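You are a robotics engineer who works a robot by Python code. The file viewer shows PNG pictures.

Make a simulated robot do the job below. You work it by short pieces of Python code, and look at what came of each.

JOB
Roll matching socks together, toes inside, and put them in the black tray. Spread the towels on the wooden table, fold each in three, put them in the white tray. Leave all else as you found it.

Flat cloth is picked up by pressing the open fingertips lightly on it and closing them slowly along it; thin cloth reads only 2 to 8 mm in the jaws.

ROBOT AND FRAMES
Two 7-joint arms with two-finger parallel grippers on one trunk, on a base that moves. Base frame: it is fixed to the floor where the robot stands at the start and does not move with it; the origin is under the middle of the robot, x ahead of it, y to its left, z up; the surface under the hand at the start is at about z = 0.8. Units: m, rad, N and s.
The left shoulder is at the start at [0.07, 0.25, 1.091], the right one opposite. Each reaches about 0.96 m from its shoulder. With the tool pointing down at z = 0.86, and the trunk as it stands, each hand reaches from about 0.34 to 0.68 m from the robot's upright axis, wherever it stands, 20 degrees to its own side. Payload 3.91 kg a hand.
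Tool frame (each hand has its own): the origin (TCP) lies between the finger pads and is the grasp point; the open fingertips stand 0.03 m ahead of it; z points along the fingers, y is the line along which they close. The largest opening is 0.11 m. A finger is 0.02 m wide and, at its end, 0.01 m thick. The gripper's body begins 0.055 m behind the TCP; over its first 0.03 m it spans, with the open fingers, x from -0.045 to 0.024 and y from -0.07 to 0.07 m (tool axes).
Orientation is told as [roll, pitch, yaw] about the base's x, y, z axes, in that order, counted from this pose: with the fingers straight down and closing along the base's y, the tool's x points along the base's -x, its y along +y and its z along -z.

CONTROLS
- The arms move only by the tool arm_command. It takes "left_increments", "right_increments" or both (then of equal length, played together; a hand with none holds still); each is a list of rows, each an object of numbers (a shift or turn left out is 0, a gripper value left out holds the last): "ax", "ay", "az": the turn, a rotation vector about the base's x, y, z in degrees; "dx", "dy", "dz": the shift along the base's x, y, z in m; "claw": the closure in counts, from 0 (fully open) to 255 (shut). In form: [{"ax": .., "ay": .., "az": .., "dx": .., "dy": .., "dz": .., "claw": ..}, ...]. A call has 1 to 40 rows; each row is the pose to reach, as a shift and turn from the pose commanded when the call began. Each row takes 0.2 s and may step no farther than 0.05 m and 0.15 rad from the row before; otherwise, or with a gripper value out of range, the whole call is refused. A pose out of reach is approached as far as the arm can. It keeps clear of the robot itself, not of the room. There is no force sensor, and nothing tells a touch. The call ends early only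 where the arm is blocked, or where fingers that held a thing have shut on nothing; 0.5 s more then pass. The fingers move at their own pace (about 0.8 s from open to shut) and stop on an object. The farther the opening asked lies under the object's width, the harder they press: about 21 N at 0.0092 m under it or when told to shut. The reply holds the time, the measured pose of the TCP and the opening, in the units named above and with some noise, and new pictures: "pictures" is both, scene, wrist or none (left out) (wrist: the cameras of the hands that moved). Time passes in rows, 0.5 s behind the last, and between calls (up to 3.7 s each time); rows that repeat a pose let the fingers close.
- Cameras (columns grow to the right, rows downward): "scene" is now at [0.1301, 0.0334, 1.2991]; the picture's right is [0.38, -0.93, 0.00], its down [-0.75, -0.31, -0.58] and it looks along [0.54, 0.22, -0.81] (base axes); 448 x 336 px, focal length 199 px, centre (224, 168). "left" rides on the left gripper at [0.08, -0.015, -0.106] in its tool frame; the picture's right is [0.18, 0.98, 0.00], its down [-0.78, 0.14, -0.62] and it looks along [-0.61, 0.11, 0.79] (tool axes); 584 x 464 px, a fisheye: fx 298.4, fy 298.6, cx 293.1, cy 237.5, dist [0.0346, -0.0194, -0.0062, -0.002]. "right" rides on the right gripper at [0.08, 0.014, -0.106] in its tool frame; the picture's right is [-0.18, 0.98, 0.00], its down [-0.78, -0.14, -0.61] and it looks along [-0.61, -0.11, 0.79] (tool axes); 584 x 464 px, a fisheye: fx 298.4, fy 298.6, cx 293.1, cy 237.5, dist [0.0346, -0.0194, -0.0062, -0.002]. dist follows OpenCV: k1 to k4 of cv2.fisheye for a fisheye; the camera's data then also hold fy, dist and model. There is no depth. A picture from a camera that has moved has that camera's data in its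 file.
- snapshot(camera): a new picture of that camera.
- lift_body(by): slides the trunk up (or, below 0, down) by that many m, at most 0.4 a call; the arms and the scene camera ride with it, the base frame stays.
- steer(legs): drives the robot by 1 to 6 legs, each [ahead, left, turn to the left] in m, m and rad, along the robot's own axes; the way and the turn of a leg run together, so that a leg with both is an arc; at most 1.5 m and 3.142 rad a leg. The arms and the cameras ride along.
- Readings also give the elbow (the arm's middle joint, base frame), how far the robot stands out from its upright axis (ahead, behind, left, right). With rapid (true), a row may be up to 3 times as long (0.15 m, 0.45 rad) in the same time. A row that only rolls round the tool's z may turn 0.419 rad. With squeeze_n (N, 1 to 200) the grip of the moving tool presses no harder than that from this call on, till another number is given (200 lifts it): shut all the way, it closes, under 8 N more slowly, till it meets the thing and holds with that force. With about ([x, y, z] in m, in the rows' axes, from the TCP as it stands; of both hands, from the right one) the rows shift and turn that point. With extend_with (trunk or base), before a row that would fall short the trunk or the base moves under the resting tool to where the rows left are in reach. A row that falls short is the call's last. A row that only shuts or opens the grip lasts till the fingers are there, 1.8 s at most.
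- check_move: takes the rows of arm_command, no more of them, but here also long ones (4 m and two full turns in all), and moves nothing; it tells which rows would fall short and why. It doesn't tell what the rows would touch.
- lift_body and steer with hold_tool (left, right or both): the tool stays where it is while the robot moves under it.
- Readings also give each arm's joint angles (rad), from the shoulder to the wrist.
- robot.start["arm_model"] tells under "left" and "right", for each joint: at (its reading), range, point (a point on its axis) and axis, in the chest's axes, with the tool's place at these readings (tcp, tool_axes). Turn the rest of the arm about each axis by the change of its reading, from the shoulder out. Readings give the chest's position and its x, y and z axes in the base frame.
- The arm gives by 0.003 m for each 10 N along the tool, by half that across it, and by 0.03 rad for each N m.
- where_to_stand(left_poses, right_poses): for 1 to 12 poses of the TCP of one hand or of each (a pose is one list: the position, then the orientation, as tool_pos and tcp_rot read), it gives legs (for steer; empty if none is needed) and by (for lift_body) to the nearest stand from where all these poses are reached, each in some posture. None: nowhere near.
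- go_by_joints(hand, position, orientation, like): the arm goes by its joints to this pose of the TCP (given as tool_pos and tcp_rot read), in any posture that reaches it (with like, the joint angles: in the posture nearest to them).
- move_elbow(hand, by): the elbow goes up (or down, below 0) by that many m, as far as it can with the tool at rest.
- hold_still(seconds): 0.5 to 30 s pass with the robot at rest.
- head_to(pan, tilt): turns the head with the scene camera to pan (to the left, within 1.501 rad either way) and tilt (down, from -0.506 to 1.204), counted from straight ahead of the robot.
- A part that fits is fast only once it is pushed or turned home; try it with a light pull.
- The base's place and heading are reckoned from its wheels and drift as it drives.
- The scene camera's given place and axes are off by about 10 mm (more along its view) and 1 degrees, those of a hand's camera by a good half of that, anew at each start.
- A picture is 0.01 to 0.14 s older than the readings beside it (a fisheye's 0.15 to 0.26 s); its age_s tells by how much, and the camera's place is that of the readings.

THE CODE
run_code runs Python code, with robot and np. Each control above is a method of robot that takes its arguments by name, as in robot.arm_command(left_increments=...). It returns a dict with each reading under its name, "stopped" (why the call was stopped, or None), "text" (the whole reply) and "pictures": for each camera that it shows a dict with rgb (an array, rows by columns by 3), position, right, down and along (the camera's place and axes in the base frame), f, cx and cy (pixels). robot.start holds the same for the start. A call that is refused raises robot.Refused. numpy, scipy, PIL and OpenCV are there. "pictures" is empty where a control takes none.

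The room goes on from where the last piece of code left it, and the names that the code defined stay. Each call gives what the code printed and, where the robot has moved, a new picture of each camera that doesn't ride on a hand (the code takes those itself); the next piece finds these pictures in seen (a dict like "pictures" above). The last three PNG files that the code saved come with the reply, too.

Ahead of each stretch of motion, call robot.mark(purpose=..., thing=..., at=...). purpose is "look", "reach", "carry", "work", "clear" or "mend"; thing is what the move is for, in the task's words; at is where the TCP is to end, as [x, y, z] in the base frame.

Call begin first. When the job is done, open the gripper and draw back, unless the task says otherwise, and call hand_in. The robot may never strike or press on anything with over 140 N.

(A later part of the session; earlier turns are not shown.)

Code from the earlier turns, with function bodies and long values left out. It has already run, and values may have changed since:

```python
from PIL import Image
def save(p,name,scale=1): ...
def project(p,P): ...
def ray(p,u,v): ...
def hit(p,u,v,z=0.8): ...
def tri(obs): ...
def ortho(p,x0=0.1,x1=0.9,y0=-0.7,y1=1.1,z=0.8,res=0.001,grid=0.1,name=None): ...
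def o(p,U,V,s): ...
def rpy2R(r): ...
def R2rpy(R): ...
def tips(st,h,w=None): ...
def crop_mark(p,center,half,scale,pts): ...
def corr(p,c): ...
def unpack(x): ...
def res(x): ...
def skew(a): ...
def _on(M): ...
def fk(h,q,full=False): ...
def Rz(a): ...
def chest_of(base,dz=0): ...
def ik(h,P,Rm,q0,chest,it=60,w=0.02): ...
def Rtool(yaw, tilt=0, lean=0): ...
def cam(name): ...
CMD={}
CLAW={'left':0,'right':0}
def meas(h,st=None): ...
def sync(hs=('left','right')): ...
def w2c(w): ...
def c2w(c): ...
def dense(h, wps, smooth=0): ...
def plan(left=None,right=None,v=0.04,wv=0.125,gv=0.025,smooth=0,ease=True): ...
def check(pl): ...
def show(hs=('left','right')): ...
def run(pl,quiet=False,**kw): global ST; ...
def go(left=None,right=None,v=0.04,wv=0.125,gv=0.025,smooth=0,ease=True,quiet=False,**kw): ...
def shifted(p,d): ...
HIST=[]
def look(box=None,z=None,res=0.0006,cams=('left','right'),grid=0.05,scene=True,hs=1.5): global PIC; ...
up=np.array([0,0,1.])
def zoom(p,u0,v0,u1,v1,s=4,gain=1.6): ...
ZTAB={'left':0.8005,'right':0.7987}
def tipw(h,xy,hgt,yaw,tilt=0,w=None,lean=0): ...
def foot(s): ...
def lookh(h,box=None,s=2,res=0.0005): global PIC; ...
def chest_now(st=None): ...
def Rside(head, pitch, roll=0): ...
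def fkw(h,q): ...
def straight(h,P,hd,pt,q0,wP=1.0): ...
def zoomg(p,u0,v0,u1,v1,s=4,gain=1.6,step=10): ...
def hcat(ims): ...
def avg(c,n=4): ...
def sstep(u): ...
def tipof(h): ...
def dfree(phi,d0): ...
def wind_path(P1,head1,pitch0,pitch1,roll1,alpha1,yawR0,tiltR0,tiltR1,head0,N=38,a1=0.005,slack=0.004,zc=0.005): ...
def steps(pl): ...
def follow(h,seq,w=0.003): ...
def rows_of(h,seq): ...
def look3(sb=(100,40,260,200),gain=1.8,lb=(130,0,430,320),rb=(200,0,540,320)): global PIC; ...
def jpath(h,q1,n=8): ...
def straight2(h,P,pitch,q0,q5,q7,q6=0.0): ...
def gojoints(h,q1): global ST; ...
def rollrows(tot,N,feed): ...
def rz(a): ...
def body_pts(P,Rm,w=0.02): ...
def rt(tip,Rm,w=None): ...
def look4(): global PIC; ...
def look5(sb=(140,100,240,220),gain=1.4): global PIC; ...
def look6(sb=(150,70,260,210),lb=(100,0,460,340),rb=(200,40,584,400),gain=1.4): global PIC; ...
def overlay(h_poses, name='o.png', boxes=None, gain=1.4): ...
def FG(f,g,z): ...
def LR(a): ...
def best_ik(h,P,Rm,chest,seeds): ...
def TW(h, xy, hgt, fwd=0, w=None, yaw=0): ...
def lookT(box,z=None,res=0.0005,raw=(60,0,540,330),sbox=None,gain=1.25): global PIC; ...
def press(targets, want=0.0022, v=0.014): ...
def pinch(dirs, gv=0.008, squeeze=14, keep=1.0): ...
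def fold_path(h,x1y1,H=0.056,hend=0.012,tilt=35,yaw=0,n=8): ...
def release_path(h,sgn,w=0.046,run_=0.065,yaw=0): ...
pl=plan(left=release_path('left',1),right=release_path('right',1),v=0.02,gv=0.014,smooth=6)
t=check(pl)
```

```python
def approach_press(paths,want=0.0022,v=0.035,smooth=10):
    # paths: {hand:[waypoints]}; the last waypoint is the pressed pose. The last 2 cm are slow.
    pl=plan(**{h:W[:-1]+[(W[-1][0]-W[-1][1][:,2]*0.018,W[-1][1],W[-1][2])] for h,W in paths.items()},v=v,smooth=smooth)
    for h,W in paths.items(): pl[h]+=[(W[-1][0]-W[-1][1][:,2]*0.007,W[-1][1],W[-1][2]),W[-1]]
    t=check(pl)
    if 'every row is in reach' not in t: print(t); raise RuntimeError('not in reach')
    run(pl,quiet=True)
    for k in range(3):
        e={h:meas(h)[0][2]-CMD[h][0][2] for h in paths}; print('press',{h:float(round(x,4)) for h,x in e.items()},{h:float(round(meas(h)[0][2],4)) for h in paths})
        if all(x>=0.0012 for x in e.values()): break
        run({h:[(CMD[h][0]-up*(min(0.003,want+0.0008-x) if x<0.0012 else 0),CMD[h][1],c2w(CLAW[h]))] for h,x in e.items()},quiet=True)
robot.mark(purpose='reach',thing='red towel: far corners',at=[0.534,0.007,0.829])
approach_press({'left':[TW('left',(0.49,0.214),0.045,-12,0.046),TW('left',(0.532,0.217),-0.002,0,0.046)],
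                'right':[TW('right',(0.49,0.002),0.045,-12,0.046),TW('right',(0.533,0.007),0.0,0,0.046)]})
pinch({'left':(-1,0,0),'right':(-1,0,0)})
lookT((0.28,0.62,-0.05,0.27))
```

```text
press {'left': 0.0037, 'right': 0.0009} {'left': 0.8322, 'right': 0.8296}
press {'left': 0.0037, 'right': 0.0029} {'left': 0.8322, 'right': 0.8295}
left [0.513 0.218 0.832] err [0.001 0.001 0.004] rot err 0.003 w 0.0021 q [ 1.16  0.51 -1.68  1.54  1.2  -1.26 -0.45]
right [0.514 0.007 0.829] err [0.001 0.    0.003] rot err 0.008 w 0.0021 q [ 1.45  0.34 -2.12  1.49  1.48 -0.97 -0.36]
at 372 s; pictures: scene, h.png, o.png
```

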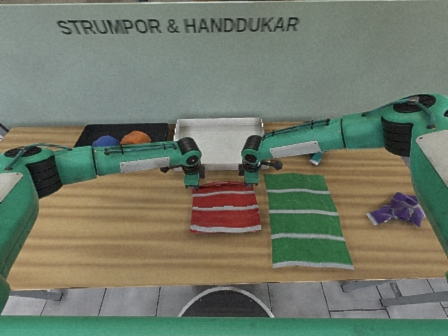

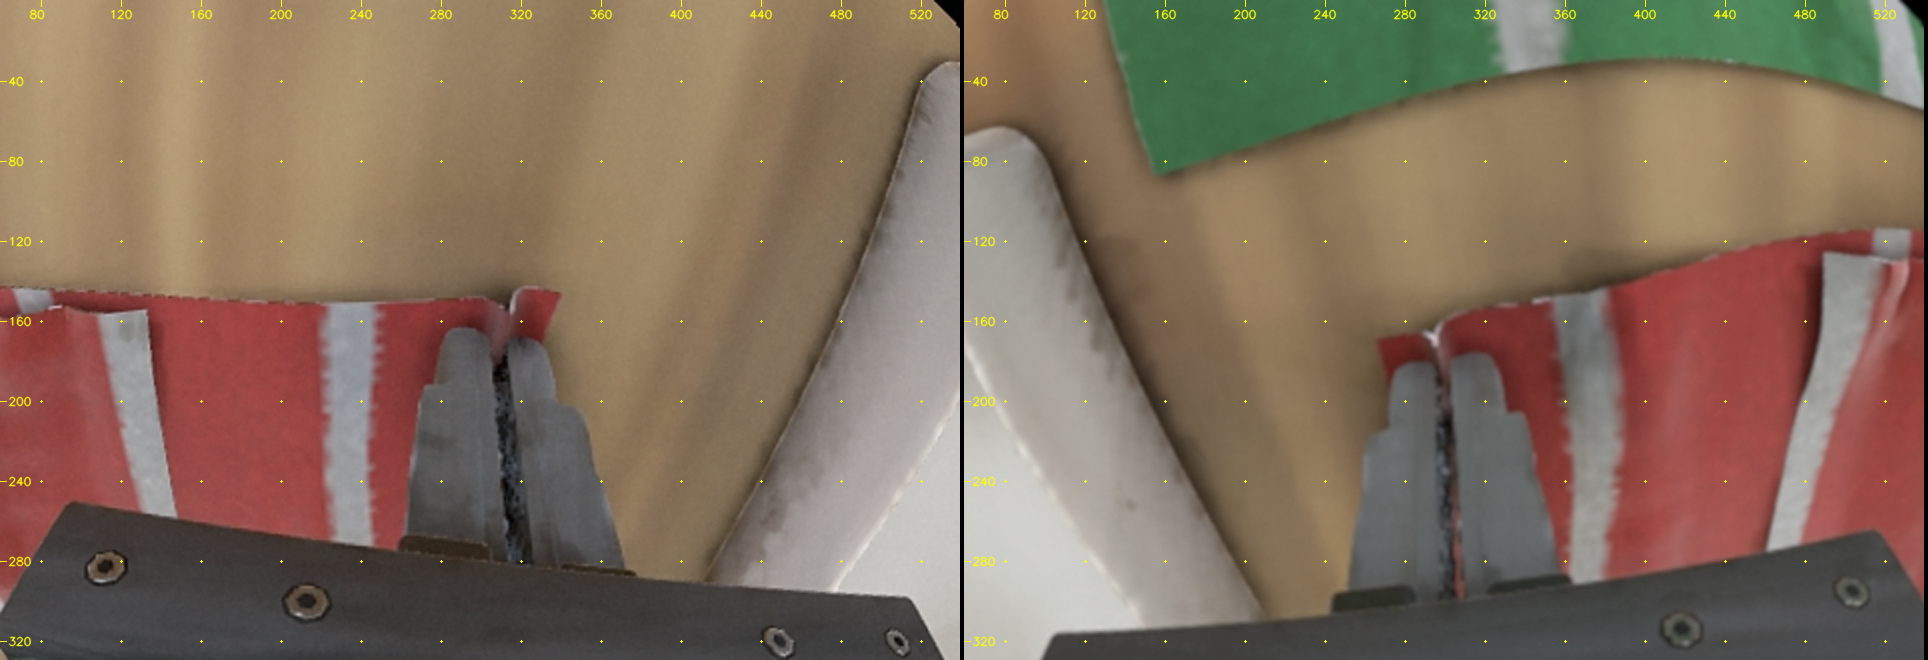

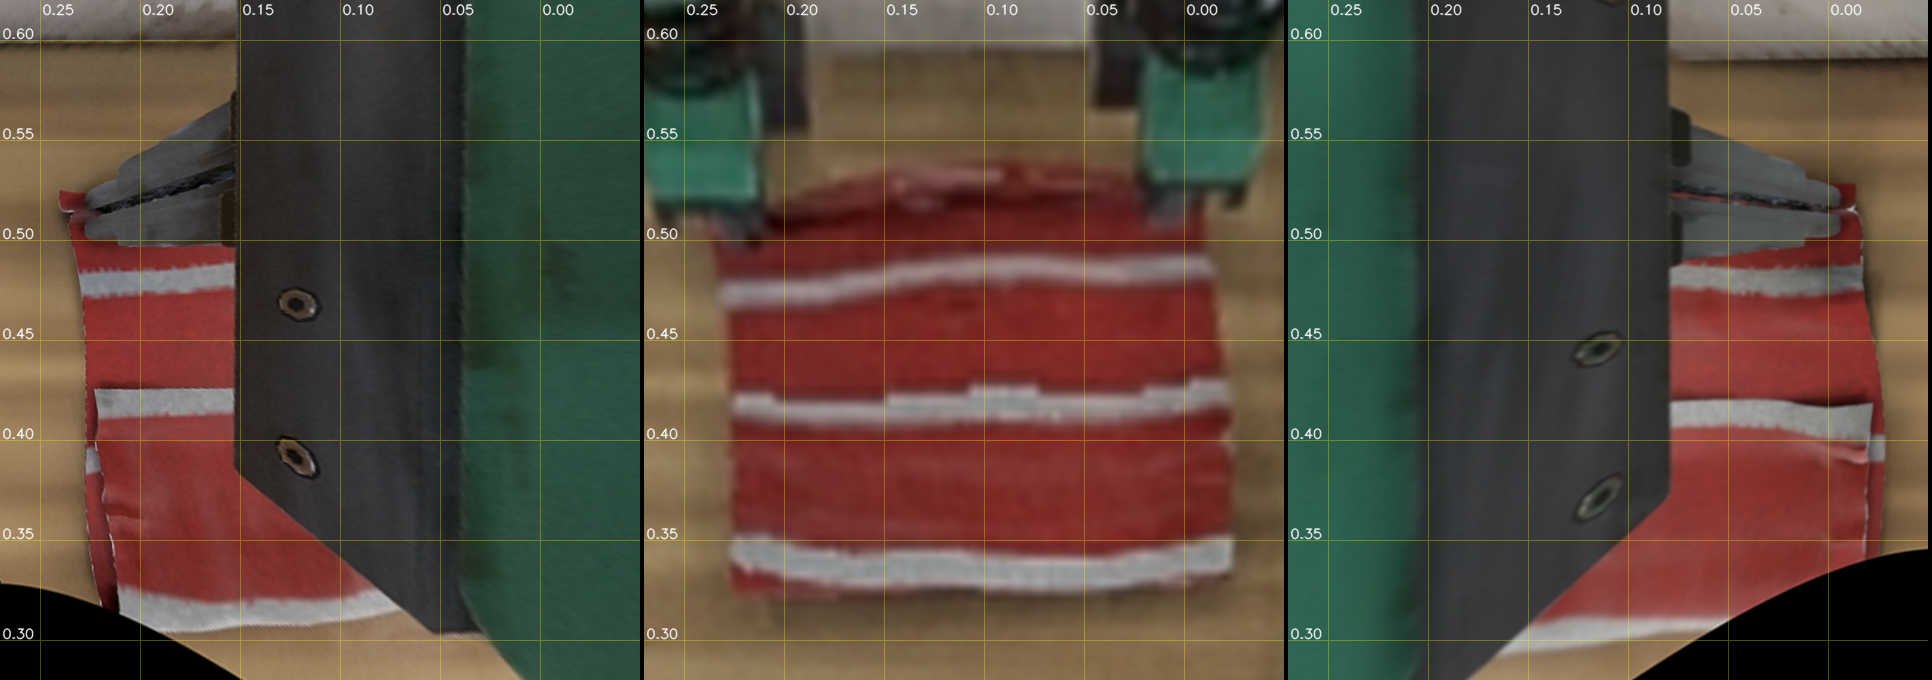

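```python
def release_path(h,sgn,w=0.046,run_=0.065,yaw=0,rise=0.002):
    P,Rm=CMD[h]; fw=np.array([np.cos(np.radians(yaw)),np.sin(np.radians(yaw)),0])*sgn
    yv=Rm[:,1]*np.sign(Rm[2,1])       # toward the upper finger
    return [(P+yv*0.012,Rm,0.026),(P+yv*w/2+fw*0.008+up*rise*0.2,Rm,w),(P+yv*w/2+fw*run_+up*rise,Rm,w)]
def fold(L1,R1,sgn,hend,H,rise,thing,yaw=0):
    pl=plan(left=fold_path('left',L1,H,hend,35,yaw),right=fold_path('right',R1,H,hend,35,yaw),v=0.022,wv=0.1,smooth=6)
    keep=dict(CMD); kc=dict(CLAW)
    for h in pl: CMD[h]=pl[h][-1][:2]
    p2=plan(left=release_path('left',sgn,yaw=yaw,rise=rise),right=release_path('right',sgn,yaw=yaw,rise=rise),v=0.02,gv=0.014,smooth=6)
    CMD.update(keep); CLAW.update(kc)
    full={h:pl[h]+p2[h] for h in pl}; t=check(full)
    if 'every row is in reach' not in t: print(t); raise RuntimeError('not in reach')
    robot.mark(purpose='work',thing=thing,at=[float(x) for x in pl['right'][-1][0]])
    run(full)
fold((0.367,0.206),(0.364,-0.003),-1,0.024,0.062,0.010,'red towel: fold the far third over')
lookT((0.25,0.55,-0.05,0.27))
```

```text
left [0.304 0.207 0.873] err [0.    0.001 0.   ] rot err 0.002 w 0.0462 q [ 0.98  0.6  -1.95  2.31  0.14 -1.63  0.33]
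right [ 0.301 -0.003  0.871] err [ 0. -0.  0.] rot err 0.004 w 0.0458 q [ 1.25  0.44 -2.23  2.3   0.26 -1.58  0.6 ]
at 376 s; pictures: scene, h.png, o.png
```

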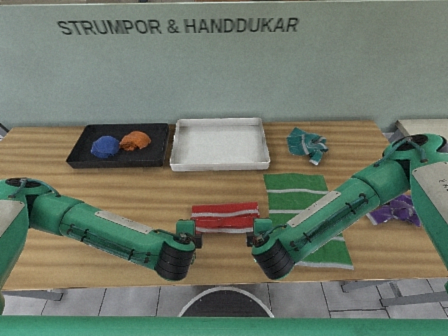

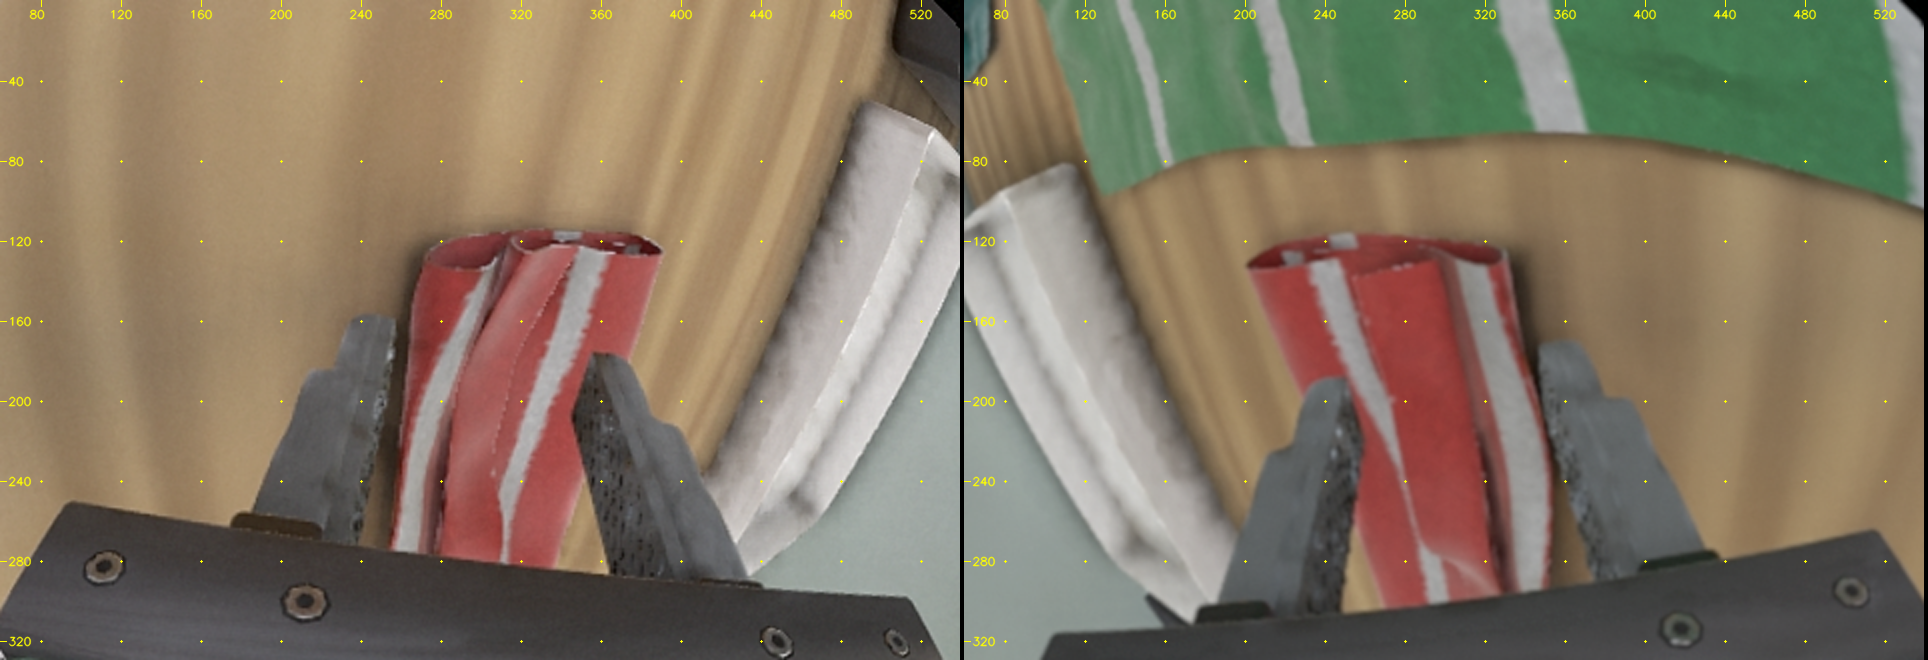

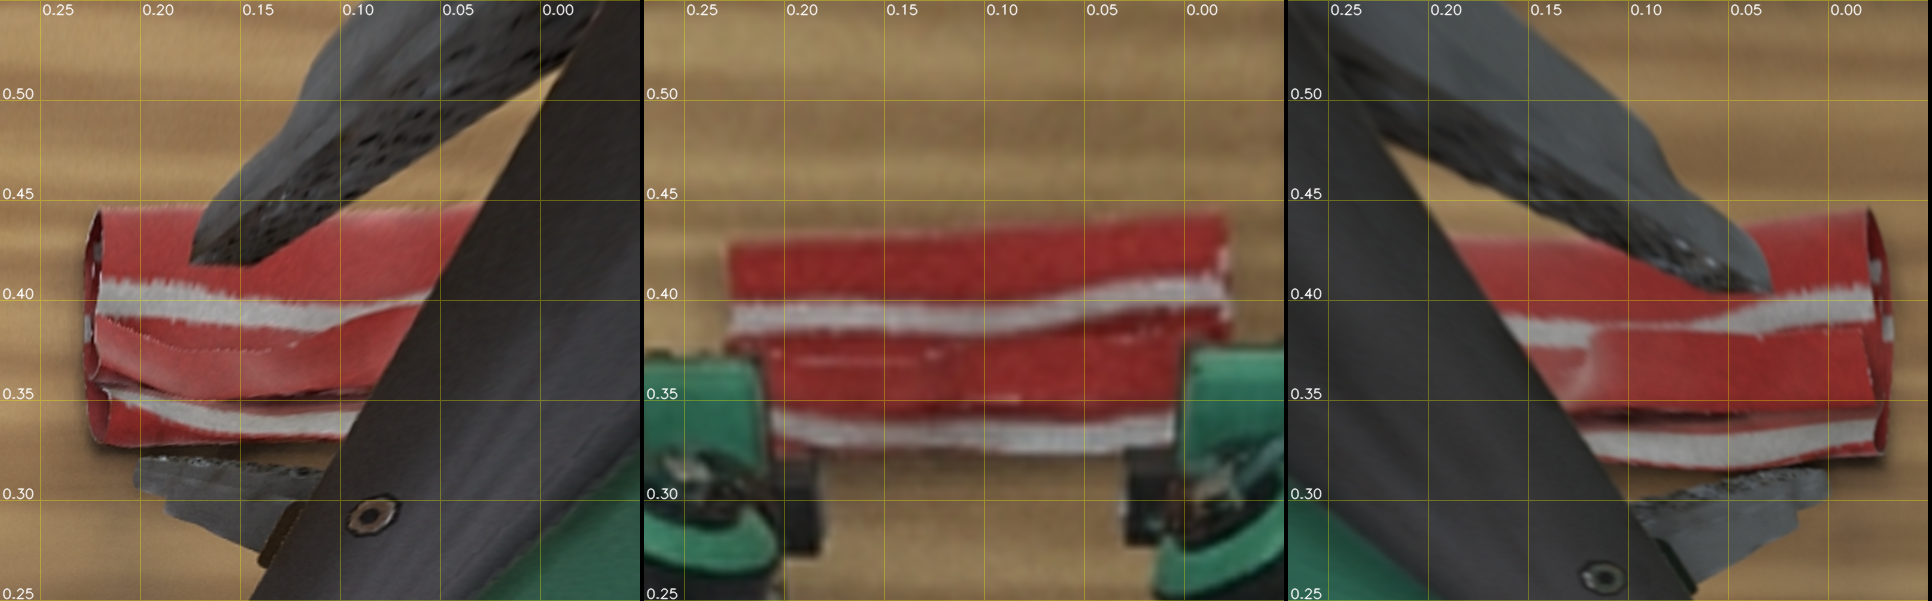

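```python
PIC={c:avg(c,5) for c in('scene','left','right')}
Image.fromarray(hcat([zoomg(PIC['left'],250,105,400,290,6,1.3,10),zoomg(PIC['right'],195,105,360,305,6,1.3,10)])).save('h.png')
Image.fromarray(zoomg(PIC['scene'],185,195,265,240,20,1.3,5)).save('s.png')
```

```text
at 376 s; pictures: h.png, s.png
```

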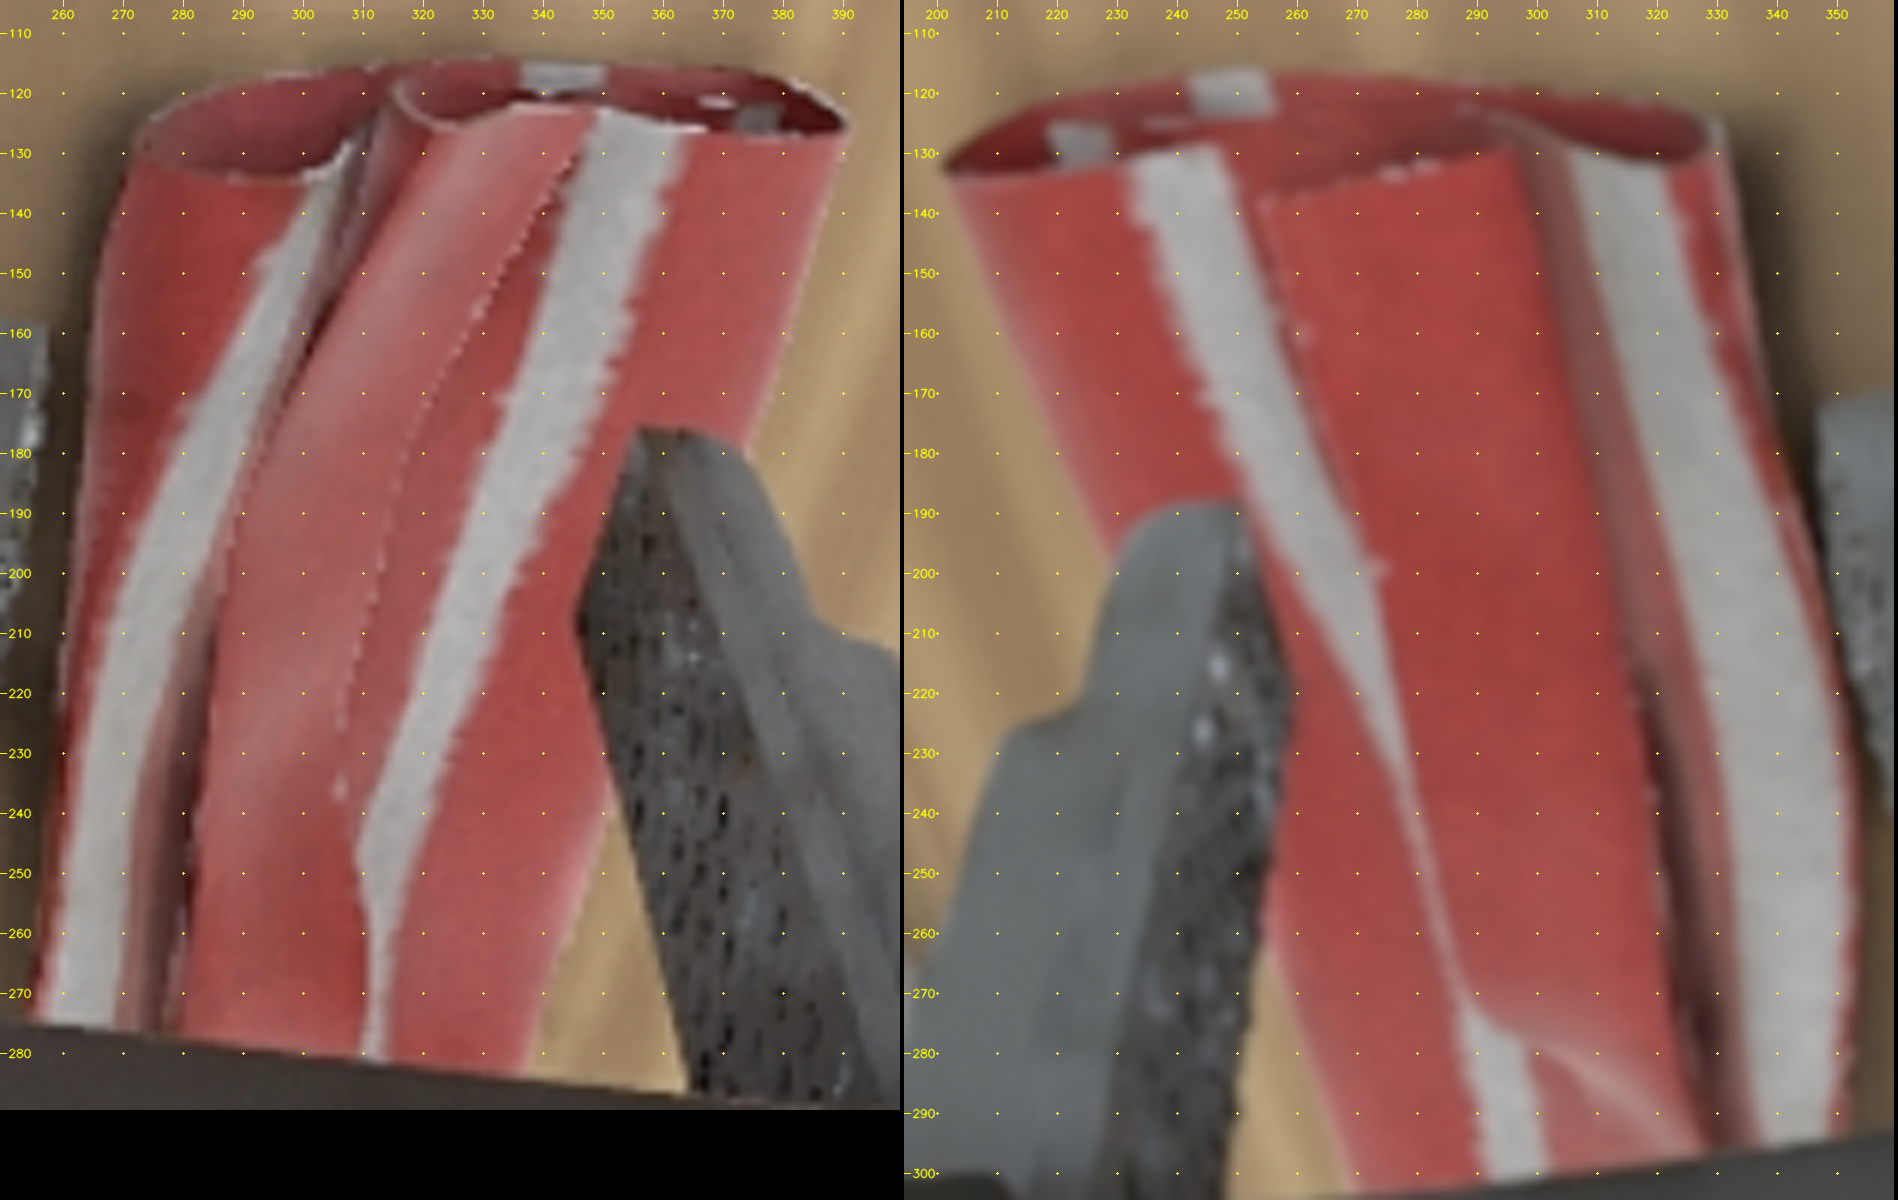

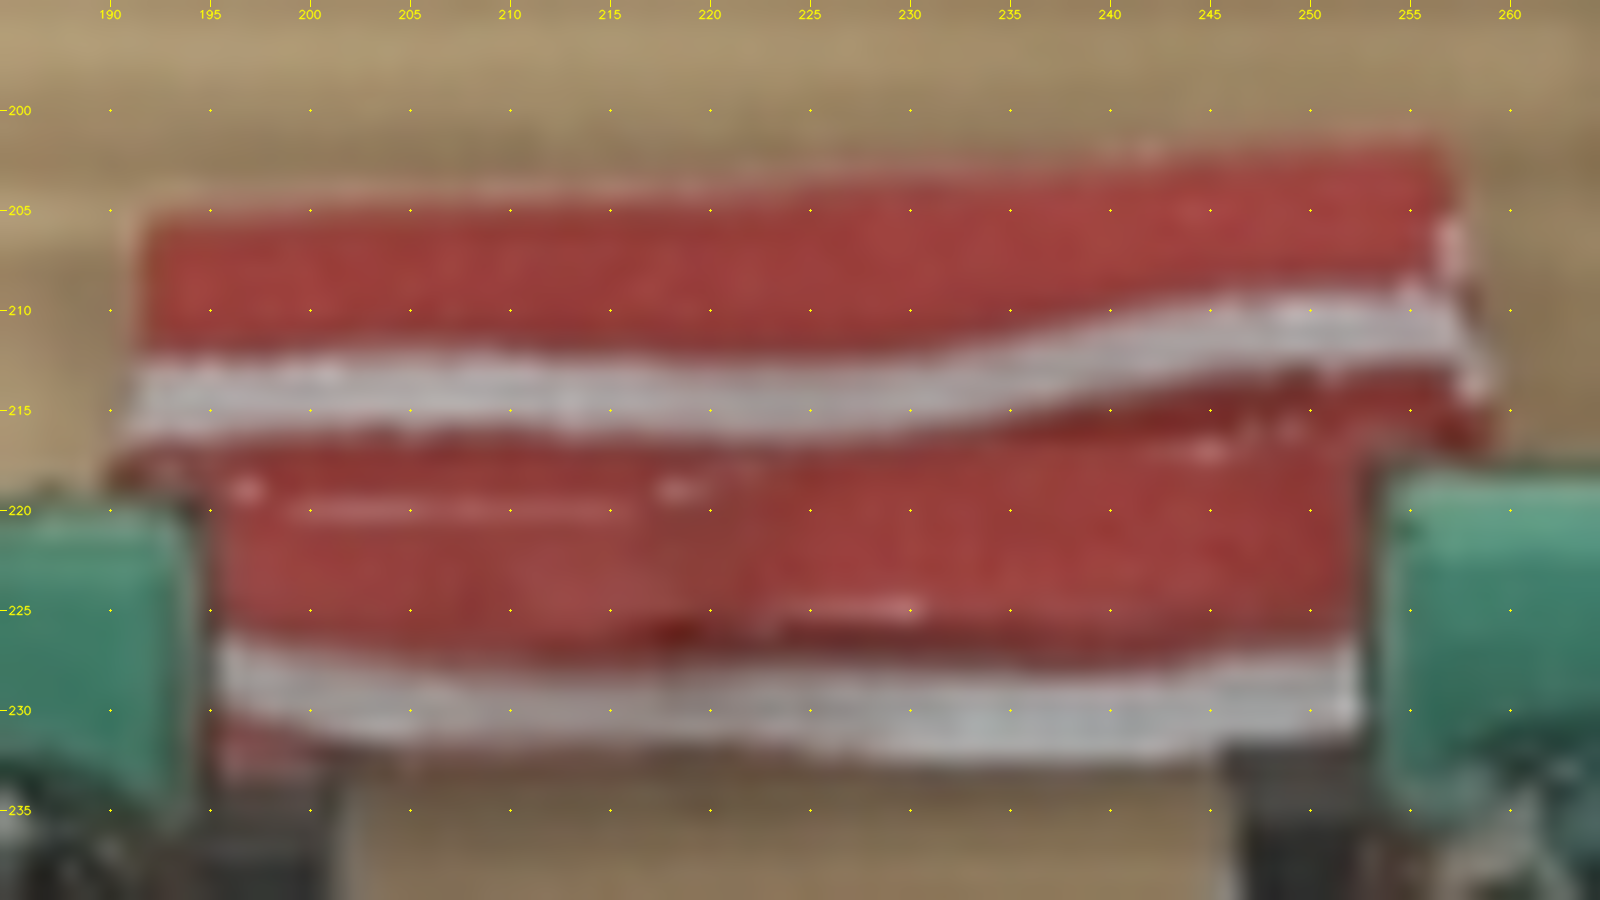

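```python
def sweep_path(h,y,x0,dz=0.0,sgn=-1):
    return [TW(h,(x0+sgn*0.035,y),0.05,12*-sgn,0.008),TW(h,(x0,y),0.035,0,0.004),TW(h,(x0,y),0.0055+dz,0,0.004),TW(h,(x0+sgn*0.022,y),0.0055+dz,0,0.004),TW(h,(x0+sgn*0.04,y),0.016+dz,0,0.004),TW(h,(x0+sgn*0.058,y),0.025+dz,0,0.004),TW(h,(x0+sgn*0.098,y),0.028+dz,0,0.004)]
pl=plan(left=sweep_path('left',0.175,0.400,0.001),right=sweep_path('right',0.035,0.402,0.0),v=0.016,wv=0.125,gv=0.02,smooth=4); t=check(pl); print(len(pl['left']),t)
print(np.array([P+0.03*Rm[:,2] for P,Rm,w in pl['left']]).round(3))
if 'every row is in reach' in t:
    robot.mark(purpose='mend',thing='red towel: smooth the turned-back edge',at=[float(x) for x in pl['right'][-1][0]])
    run(pl); lookT((0.25,0.55,-0.05,0.27))
```

```text
17 every row is in reach
[[0.326 0.203 0.848]
 [0.335 0.196 0.848]
 [0.345 0.189 0.849]
 [0.354 0.183 0.849]
 [0.364 0.176 0.85 ]
 [0.376 0.175 0.846]
 [0.388 0.175 0.841]
 [0.399 0.175 0.834]
 [0.4   0.175 0.82 ]
 [0.397 0.175 0.807]
 [0.381 0.175 0.807]
 [0.368 0.175 0.813]
 [0.354 0.175 0.82 ]
 [0.34  0.175 0.827]
 [0.325 0.175 0.828]
 [0.31  0.175 0.829]
 [0.302 0.175 0.83 ]]
left [0.303 0.176 0.859] err [ 0.001  0.001 -0.   ] rot err 0.006 w 0.0042 q [ 1.04  0.56 -1.74  2.12  0.94 -1.45  0.08]
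right [0.305 0.035 0.857] err [0.001 0.    0.   ] rot err 0.004 w 0.0042 q [ 1.33  0.42 -2.05  2.08  1.06 -1.2   0.23]
at 380 s; pictures: scene, h.png, o.png
```

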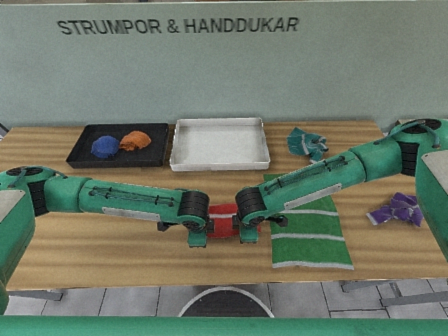

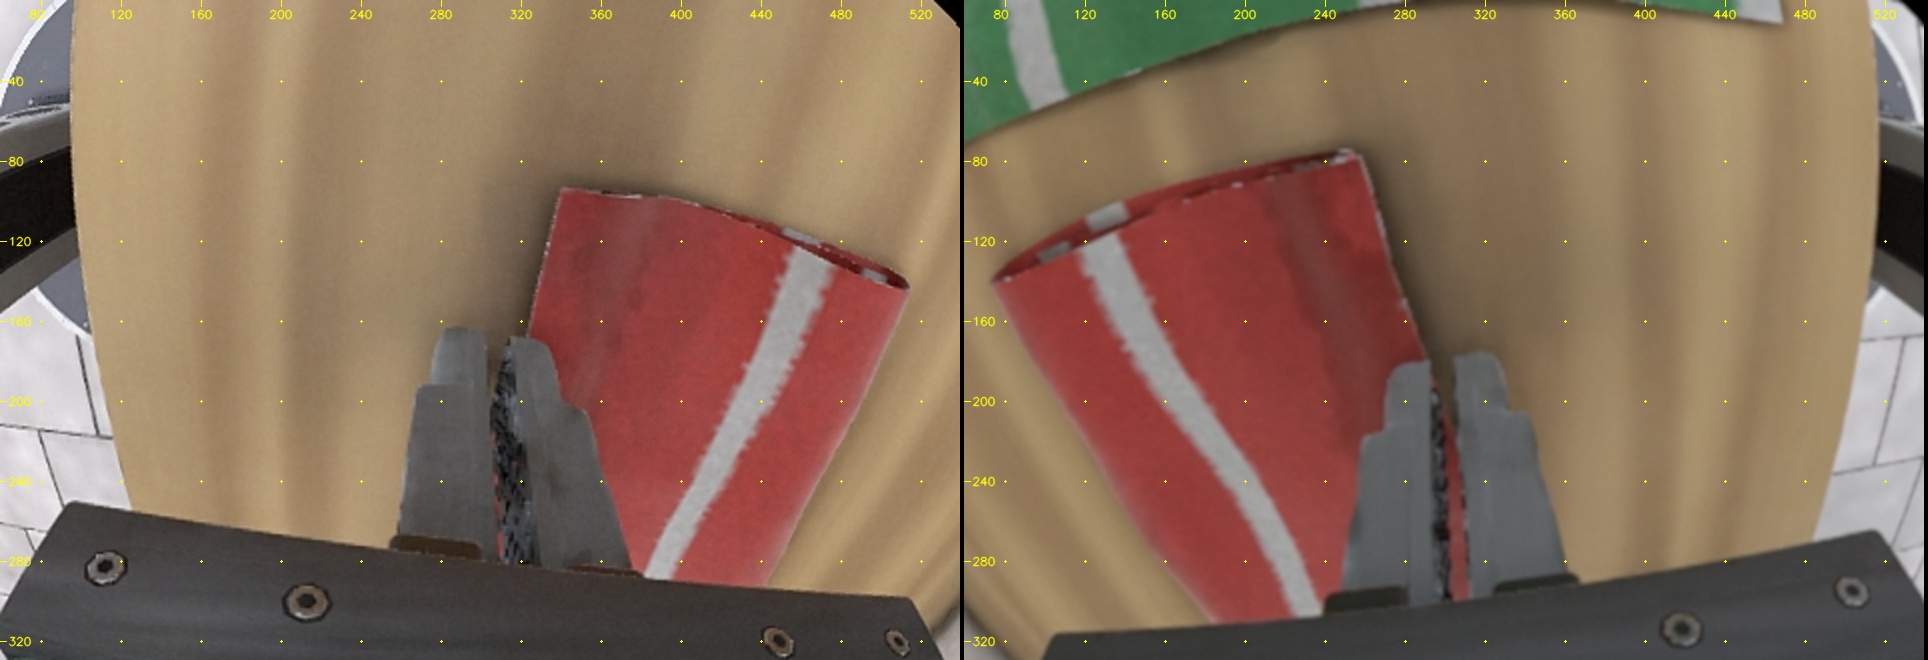

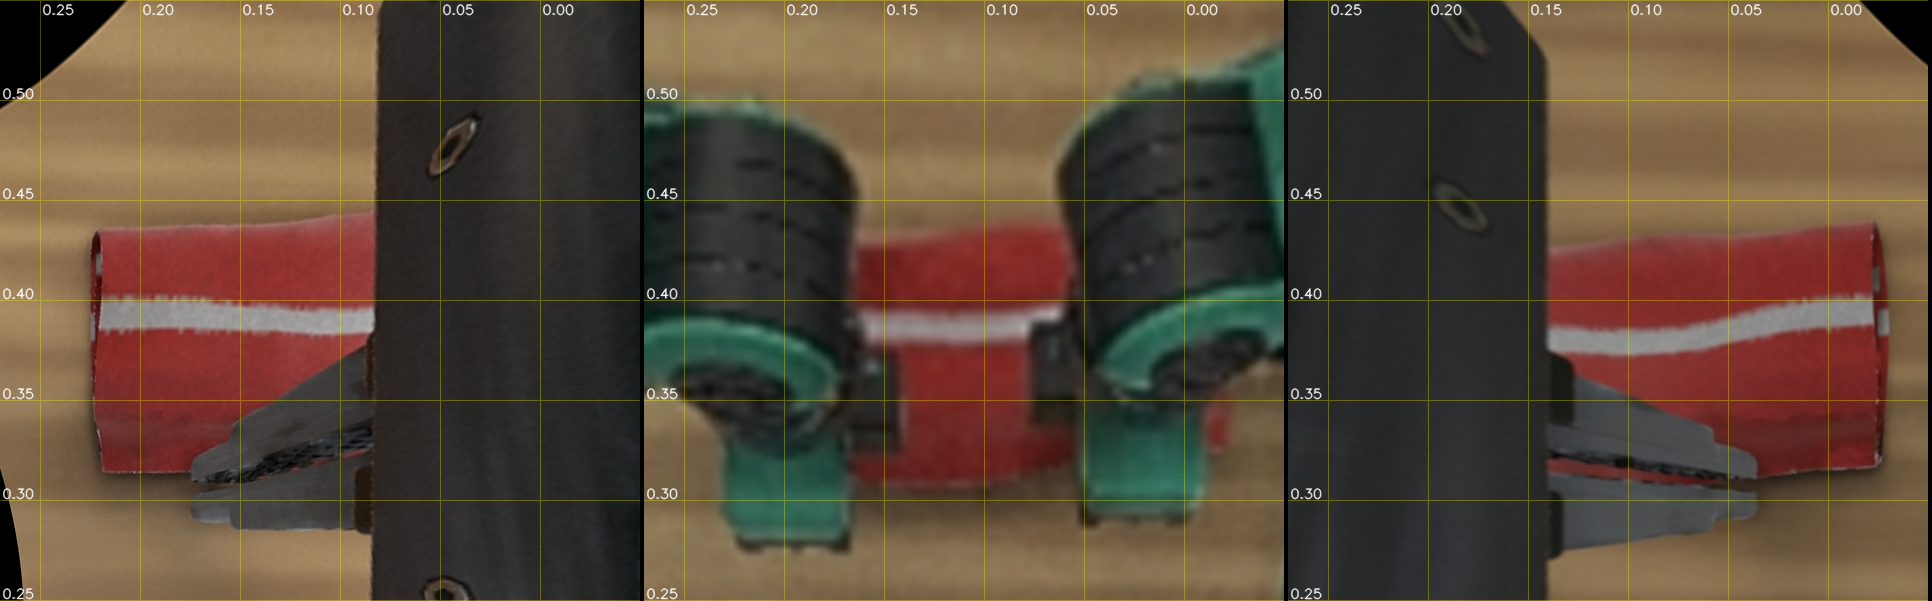

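```python
S0=[p for s,p in HIST if abs(s['time']-355)<1.5][0]['scene']
Image.fromarray(hcat([zoomg(S0,160,110,280,180,9,1.0,10),ortho(S0,0.55,0.95,-0.12,0.38,0.853,0.0007,0.05)])).save('s.png')
for bx,dz in((-0.064,0.2),(-0.064,0.1),(0.0,0.2)):
  for lean in(0,10,20,25,30):
    row=[]
    for x in(0.374,0.668,0.79):
      for h,y in(('left',0.215),('right',0.05)):
        Rm=Rtool(0,0,lean); P=np.array([x,y,0.807])-0.03*Rm[:,2]
        q,e,m=best_ik(h,P,Rm,chest_of((bx,0.101,0),dz),[[1.2,0.5,-1.5,1.3,1.3,-1.2,q7] for q7 in(-1,0,1)]); row.append('%s%.2f e%.3f m%.2f'%(h[0],x,e,m))
    print(bx,dz,lean,' | '.join(row))
```

```text
-0.064 0.2 0 l0.37 e0.000 m0.59 | r0.37 e0.000 m0.62 | l0.67 e0.000 m0.59 | r0.67 e0.000 m0.46 | l0.79 e0.069 m0.31 | r0.79 e0.081 m0.31
-0.064 0.2 10 l0.37 e0.000 m0.50 | r0.37 e0.000 m0.57 | l0.67 e0.000 m0.69 | r0.67 e0.000 m0.56 | l0.79 e0.042 m0.01 | r0.79 e0.055 m0.01
-0.064 0.2 20 l0.37 e0.000 m0.44 | r0.37 e0.000 m0.51 | l0.67 e0.000 m0.75 | r0.67 e0.000 m0.63 | l0.79 e0.003 m0.10 | r0.79 e0.019 m0.31
-0.064 0.2 25 l0.37 e0.000 m0.41 | r0.37 e0.000 m0.49 | l0.67 e0.000 m0.78 | r0.67 e0.000 m0.66 | l0.79 e0.000 m0.41 | r0.79 e0.002 m0.07
-0.064 0.2 30 l0.37 e0.000 m0.40 | r0.37 e0.000 m0.47 | l0.67 e0.000 m0.80 | r0.67 e0.000 m0.68 | l0.79 e0.000 m0.50 | r0.79 e0.000 m0.34
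-0.064 0.1 0 l0.37 e0.000 m0.44 | r0.37 e0.000 m0.51 | l0.67 e0.000 m0.61 | r0.67 e0.000 m0.55 | l0.79 e0.046 m0.01 | r0.79 e0.057 m0.03
-0.064 0.1 10 l0.37 e0.000 m0.34 | r0.37 e0.000 m0.42 | l0.67 e0.000 m0.71 | r0.67 e0.000 m0.64 | l0.79 e0.013 m0.21 | r0.79 e0.020 m0.31
-0.064 0.1 20 l0.37 e0.000 m0.26 | r0.37 e0.000 m0.34 | l0.67 e0.000 m0.80 | r0.67 e0.000 m0.70 | l0.79 e0.000 m0.52 | r0.79 e0.000 m0.37
-0.064 0.1 25 l0.37 e0.000 m0.23 | r0.37 e0.000 m0.31 | l0.67 e0.000 m0.83 | r0.67 e0.000 m0.72 | l0.79 e0.000 m0.58 | r0.79 e0.000 m0.44
-0.064 0.1 30 l0.37 e0.000 m0.21 | r0.37 e0.000 m0.29 | l0.67 e0.000 m0.86 | r0.67 e0.000 m0.74 | l0.79 e0.000 m0.63 | r0.79 e0.000 m0.50
0.0 0.2 0 l0.37 e0.000 m0.43 | r0.37 e0.000 m0.51 | l0.67 e0.000 m0.72 | r0.67 e0.000 m0.62 | l0.79 e0.009 m0.29 | r0.79 e0.022 m0.31
0.0 0.2 10 l0.37 e0.000 m0.36 | r0.37 e0.000 m0.43 | l0.67 e0.000 m0.81 | r0.67 e0.000 m0.68 | l0.79 e0.000 m0.51 | r0.79 e0.000 m0.36
0.0 0.2 20 l0.37 e0.000 m0.31 | r0.37 e0.000 m0.39 | l0.67 e0.000 m0.86 | r0.67 e0.000 m0.73 | l0.79 e0.000 m0.62 | r0.79 e0.000 m0.50
0.0 0.2 25 l0.37 e0.000 m0.30 | r0.37 e0.000 m0.37 | l0.67 e0.000 m0.87 | r0.67 e0.000 m0.75 | l0.79 e0.000 m0.66 | r0.79 e0.000 m0.54
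0.0 0.2 30 l0.37 e0.000 m0.29 | r0.37 e0.000 m0.37 | l0.67 e0.000 m0.89 | r0.67 e0.000 m0.76 | l0.79 e0.000 m0.69 | r0.79 e0.000 m0.57
at 380 s; pictures: s.png
```

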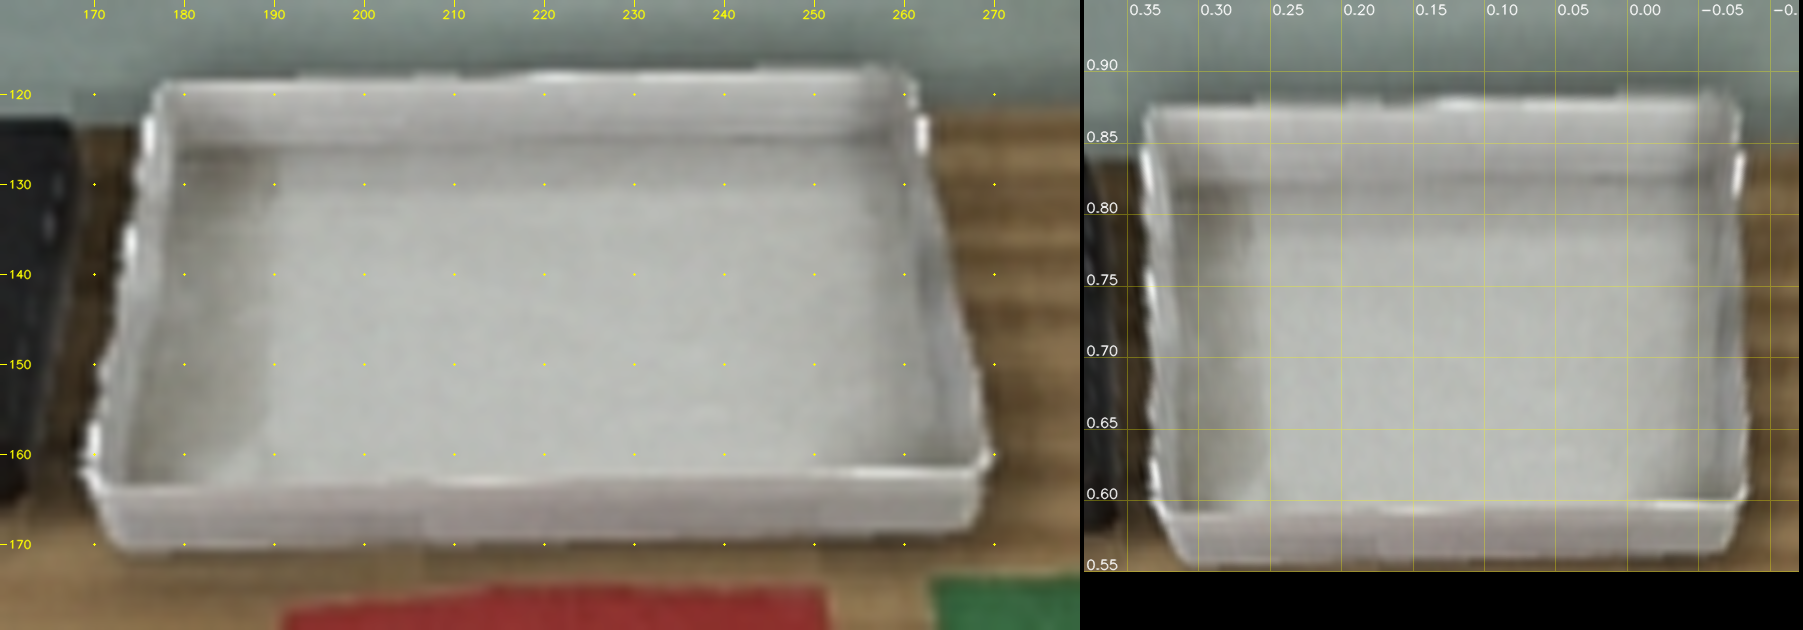

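```python
w=0.038
LP=tipw('left',(0.374,0.199),-0.0005,0,0,w); RP=tipw('right',(0.375,-0.003),0.001,0,0,w)
# would the two hands fit side by side once closed?
print(check(plan(left=[tipw('left',(0.374,0.22),0.06,0,0,w),tipw('left',(0.374,0.183),0.01,0,0,0.0)],right=[tipw('right',(0.375,-0.02),0.06,0,0,w),tipw('right',(0.375,0.013),0.01,0,0,0.0)])))
robot.mark(purpose='reach',thing='folded red towel: both ends',at=[float(x) for x in RP[0]])
approach_press({'left':[tipw('left',(0.335,0.205),0.05,-45,0,0.025),tipw('left',(0.372,0.202),0.045,-4,0,w),LP],
                'right':[tipw('right',(0.336,-0.002),0.05,45,0,0.025),tipw('right',(0.373,-0.005),0.045,4,0,w),RP]})
pinch({'left':(0,-1,0),'right':(0,1,0)},gv=0.007,squeeze=14)
lookT((0.25,0.55,-0.05,0.27))
```

```text
every row is in reach
press {'left': 0.0015, 'right': 0.0017} {'left': 0.8315, 'right': 0.8314}
left [0.375 0.184 0.832] err [0.001 0.001 0.002] rot err 0.004 w 0.0 q [ 0.83  0.55 -1.44  1.91  0.89 -1.52  1.34]
right [0.375 0.013 0.831] err [ 0.    -0.     0.002] rot err 0.008 w 0.0038 q [ 1.14  0.52 -1.81  1.89  1.06 -1.29  1.48]
at 385 s; pictures: scene, h.png, o.png
```

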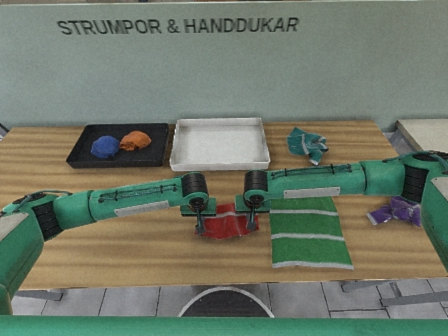

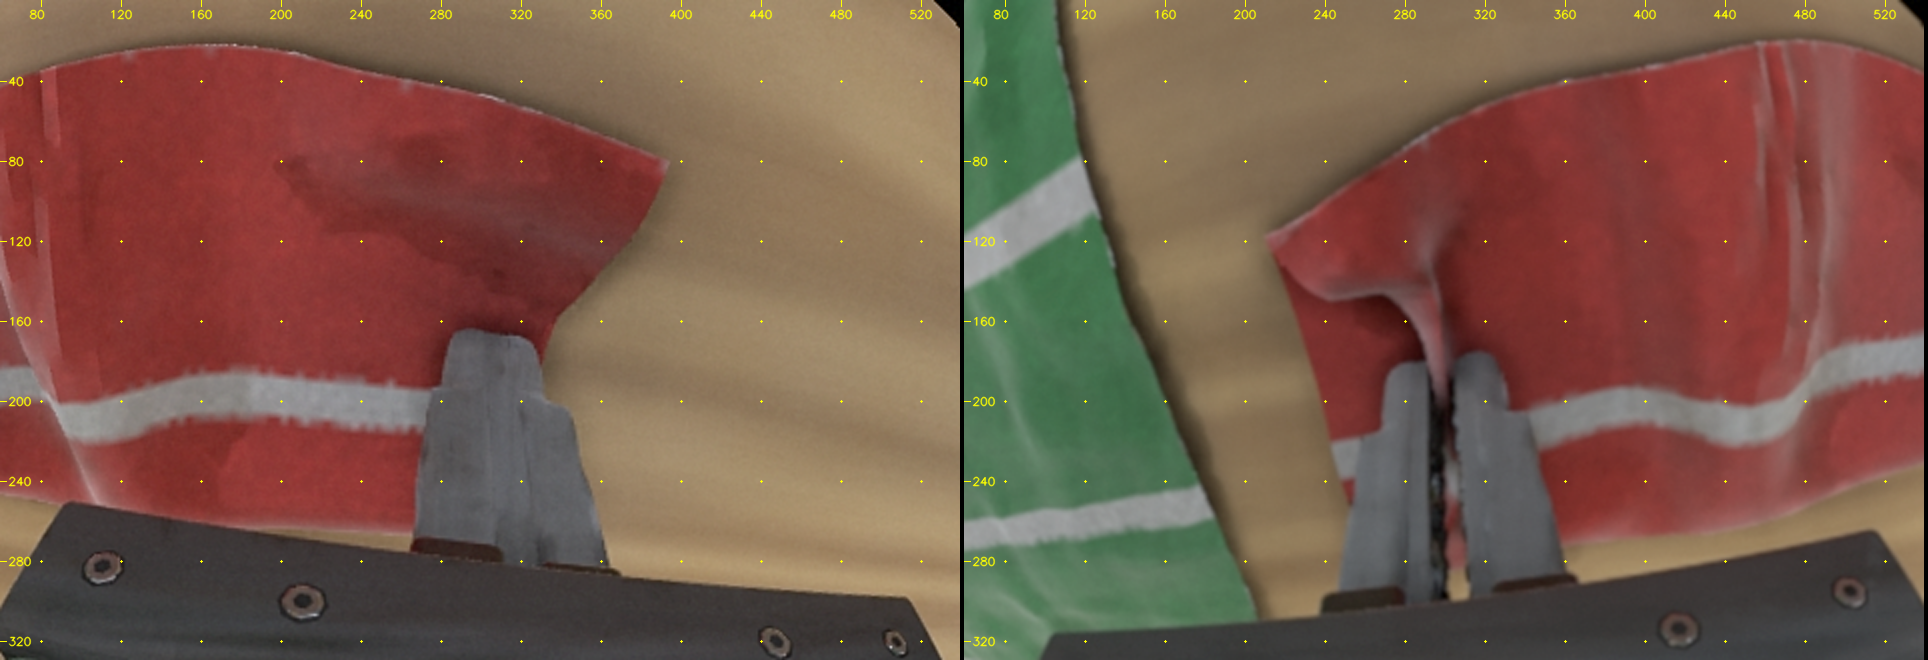

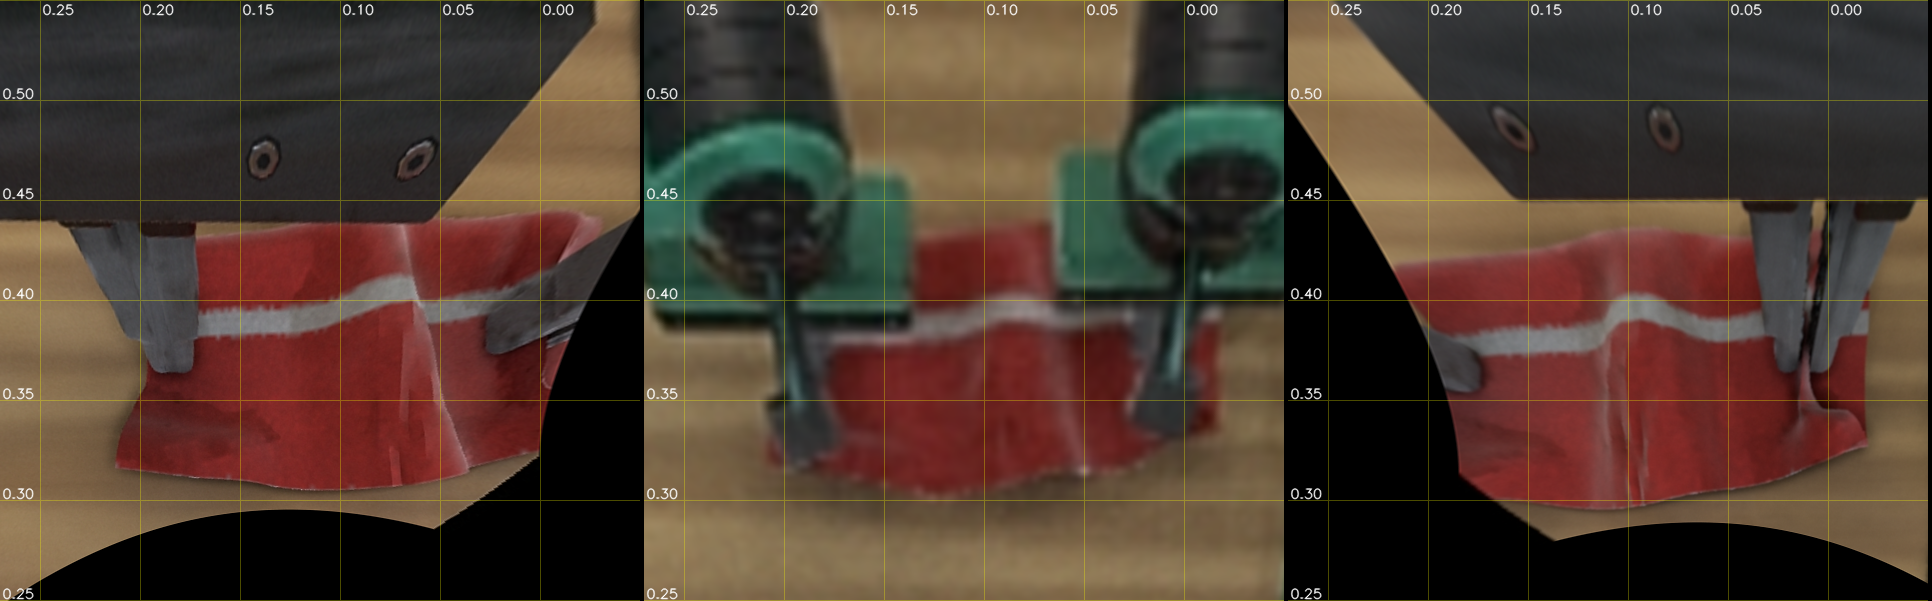

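```python
seq={}
for h,d in(('left',np.array([0,1.,0])),('right',np.array([0,-1.,0]))):
    P,Rm=CMD[h]; s=[(P+d*(wi-0.006)/2,Rm,wi) for wi in(0.010,0.018,0.026,0.034,0.040,0.041)]
    P1=s[-1][0]; s+=[(P1+up*0.008,Rm,0.041),(P1+up*0.024,Rm,0.041),(P1+up*0.04+np.array([-0.008,0,0]),rz(-6 if h=='left' else 6)@Rm,0.043)]
    seq[h]=s
t=check(seq); print(t)
if 'every row is in reach' in t:
    robot.mark(purpose='mend',thing='folded red towel: draw it flat again',at=[float(x) for x in seq['right'][-1][0]])
    run(seq); lookT((0.25,0.55,-0.05,0.27))
```

```text
every row is in reach
left [0.366 0.202 0.87 ] err [ 0.     0.001 -0.   ] rot err 0.005 w 0.0437 q [ 0.89  0.61 -1.43  2.01  0.96 -1.57  1.27]
right [ 0.367 -0.004  0.87 ] err [0.001 0.    0.001] rot err 0.004 w 0.043 q [ 1.2   0.59 -1.79  2.    1.1  -1.33  1.39]
at 388 s; pictures: scene, h.png, o.png
```

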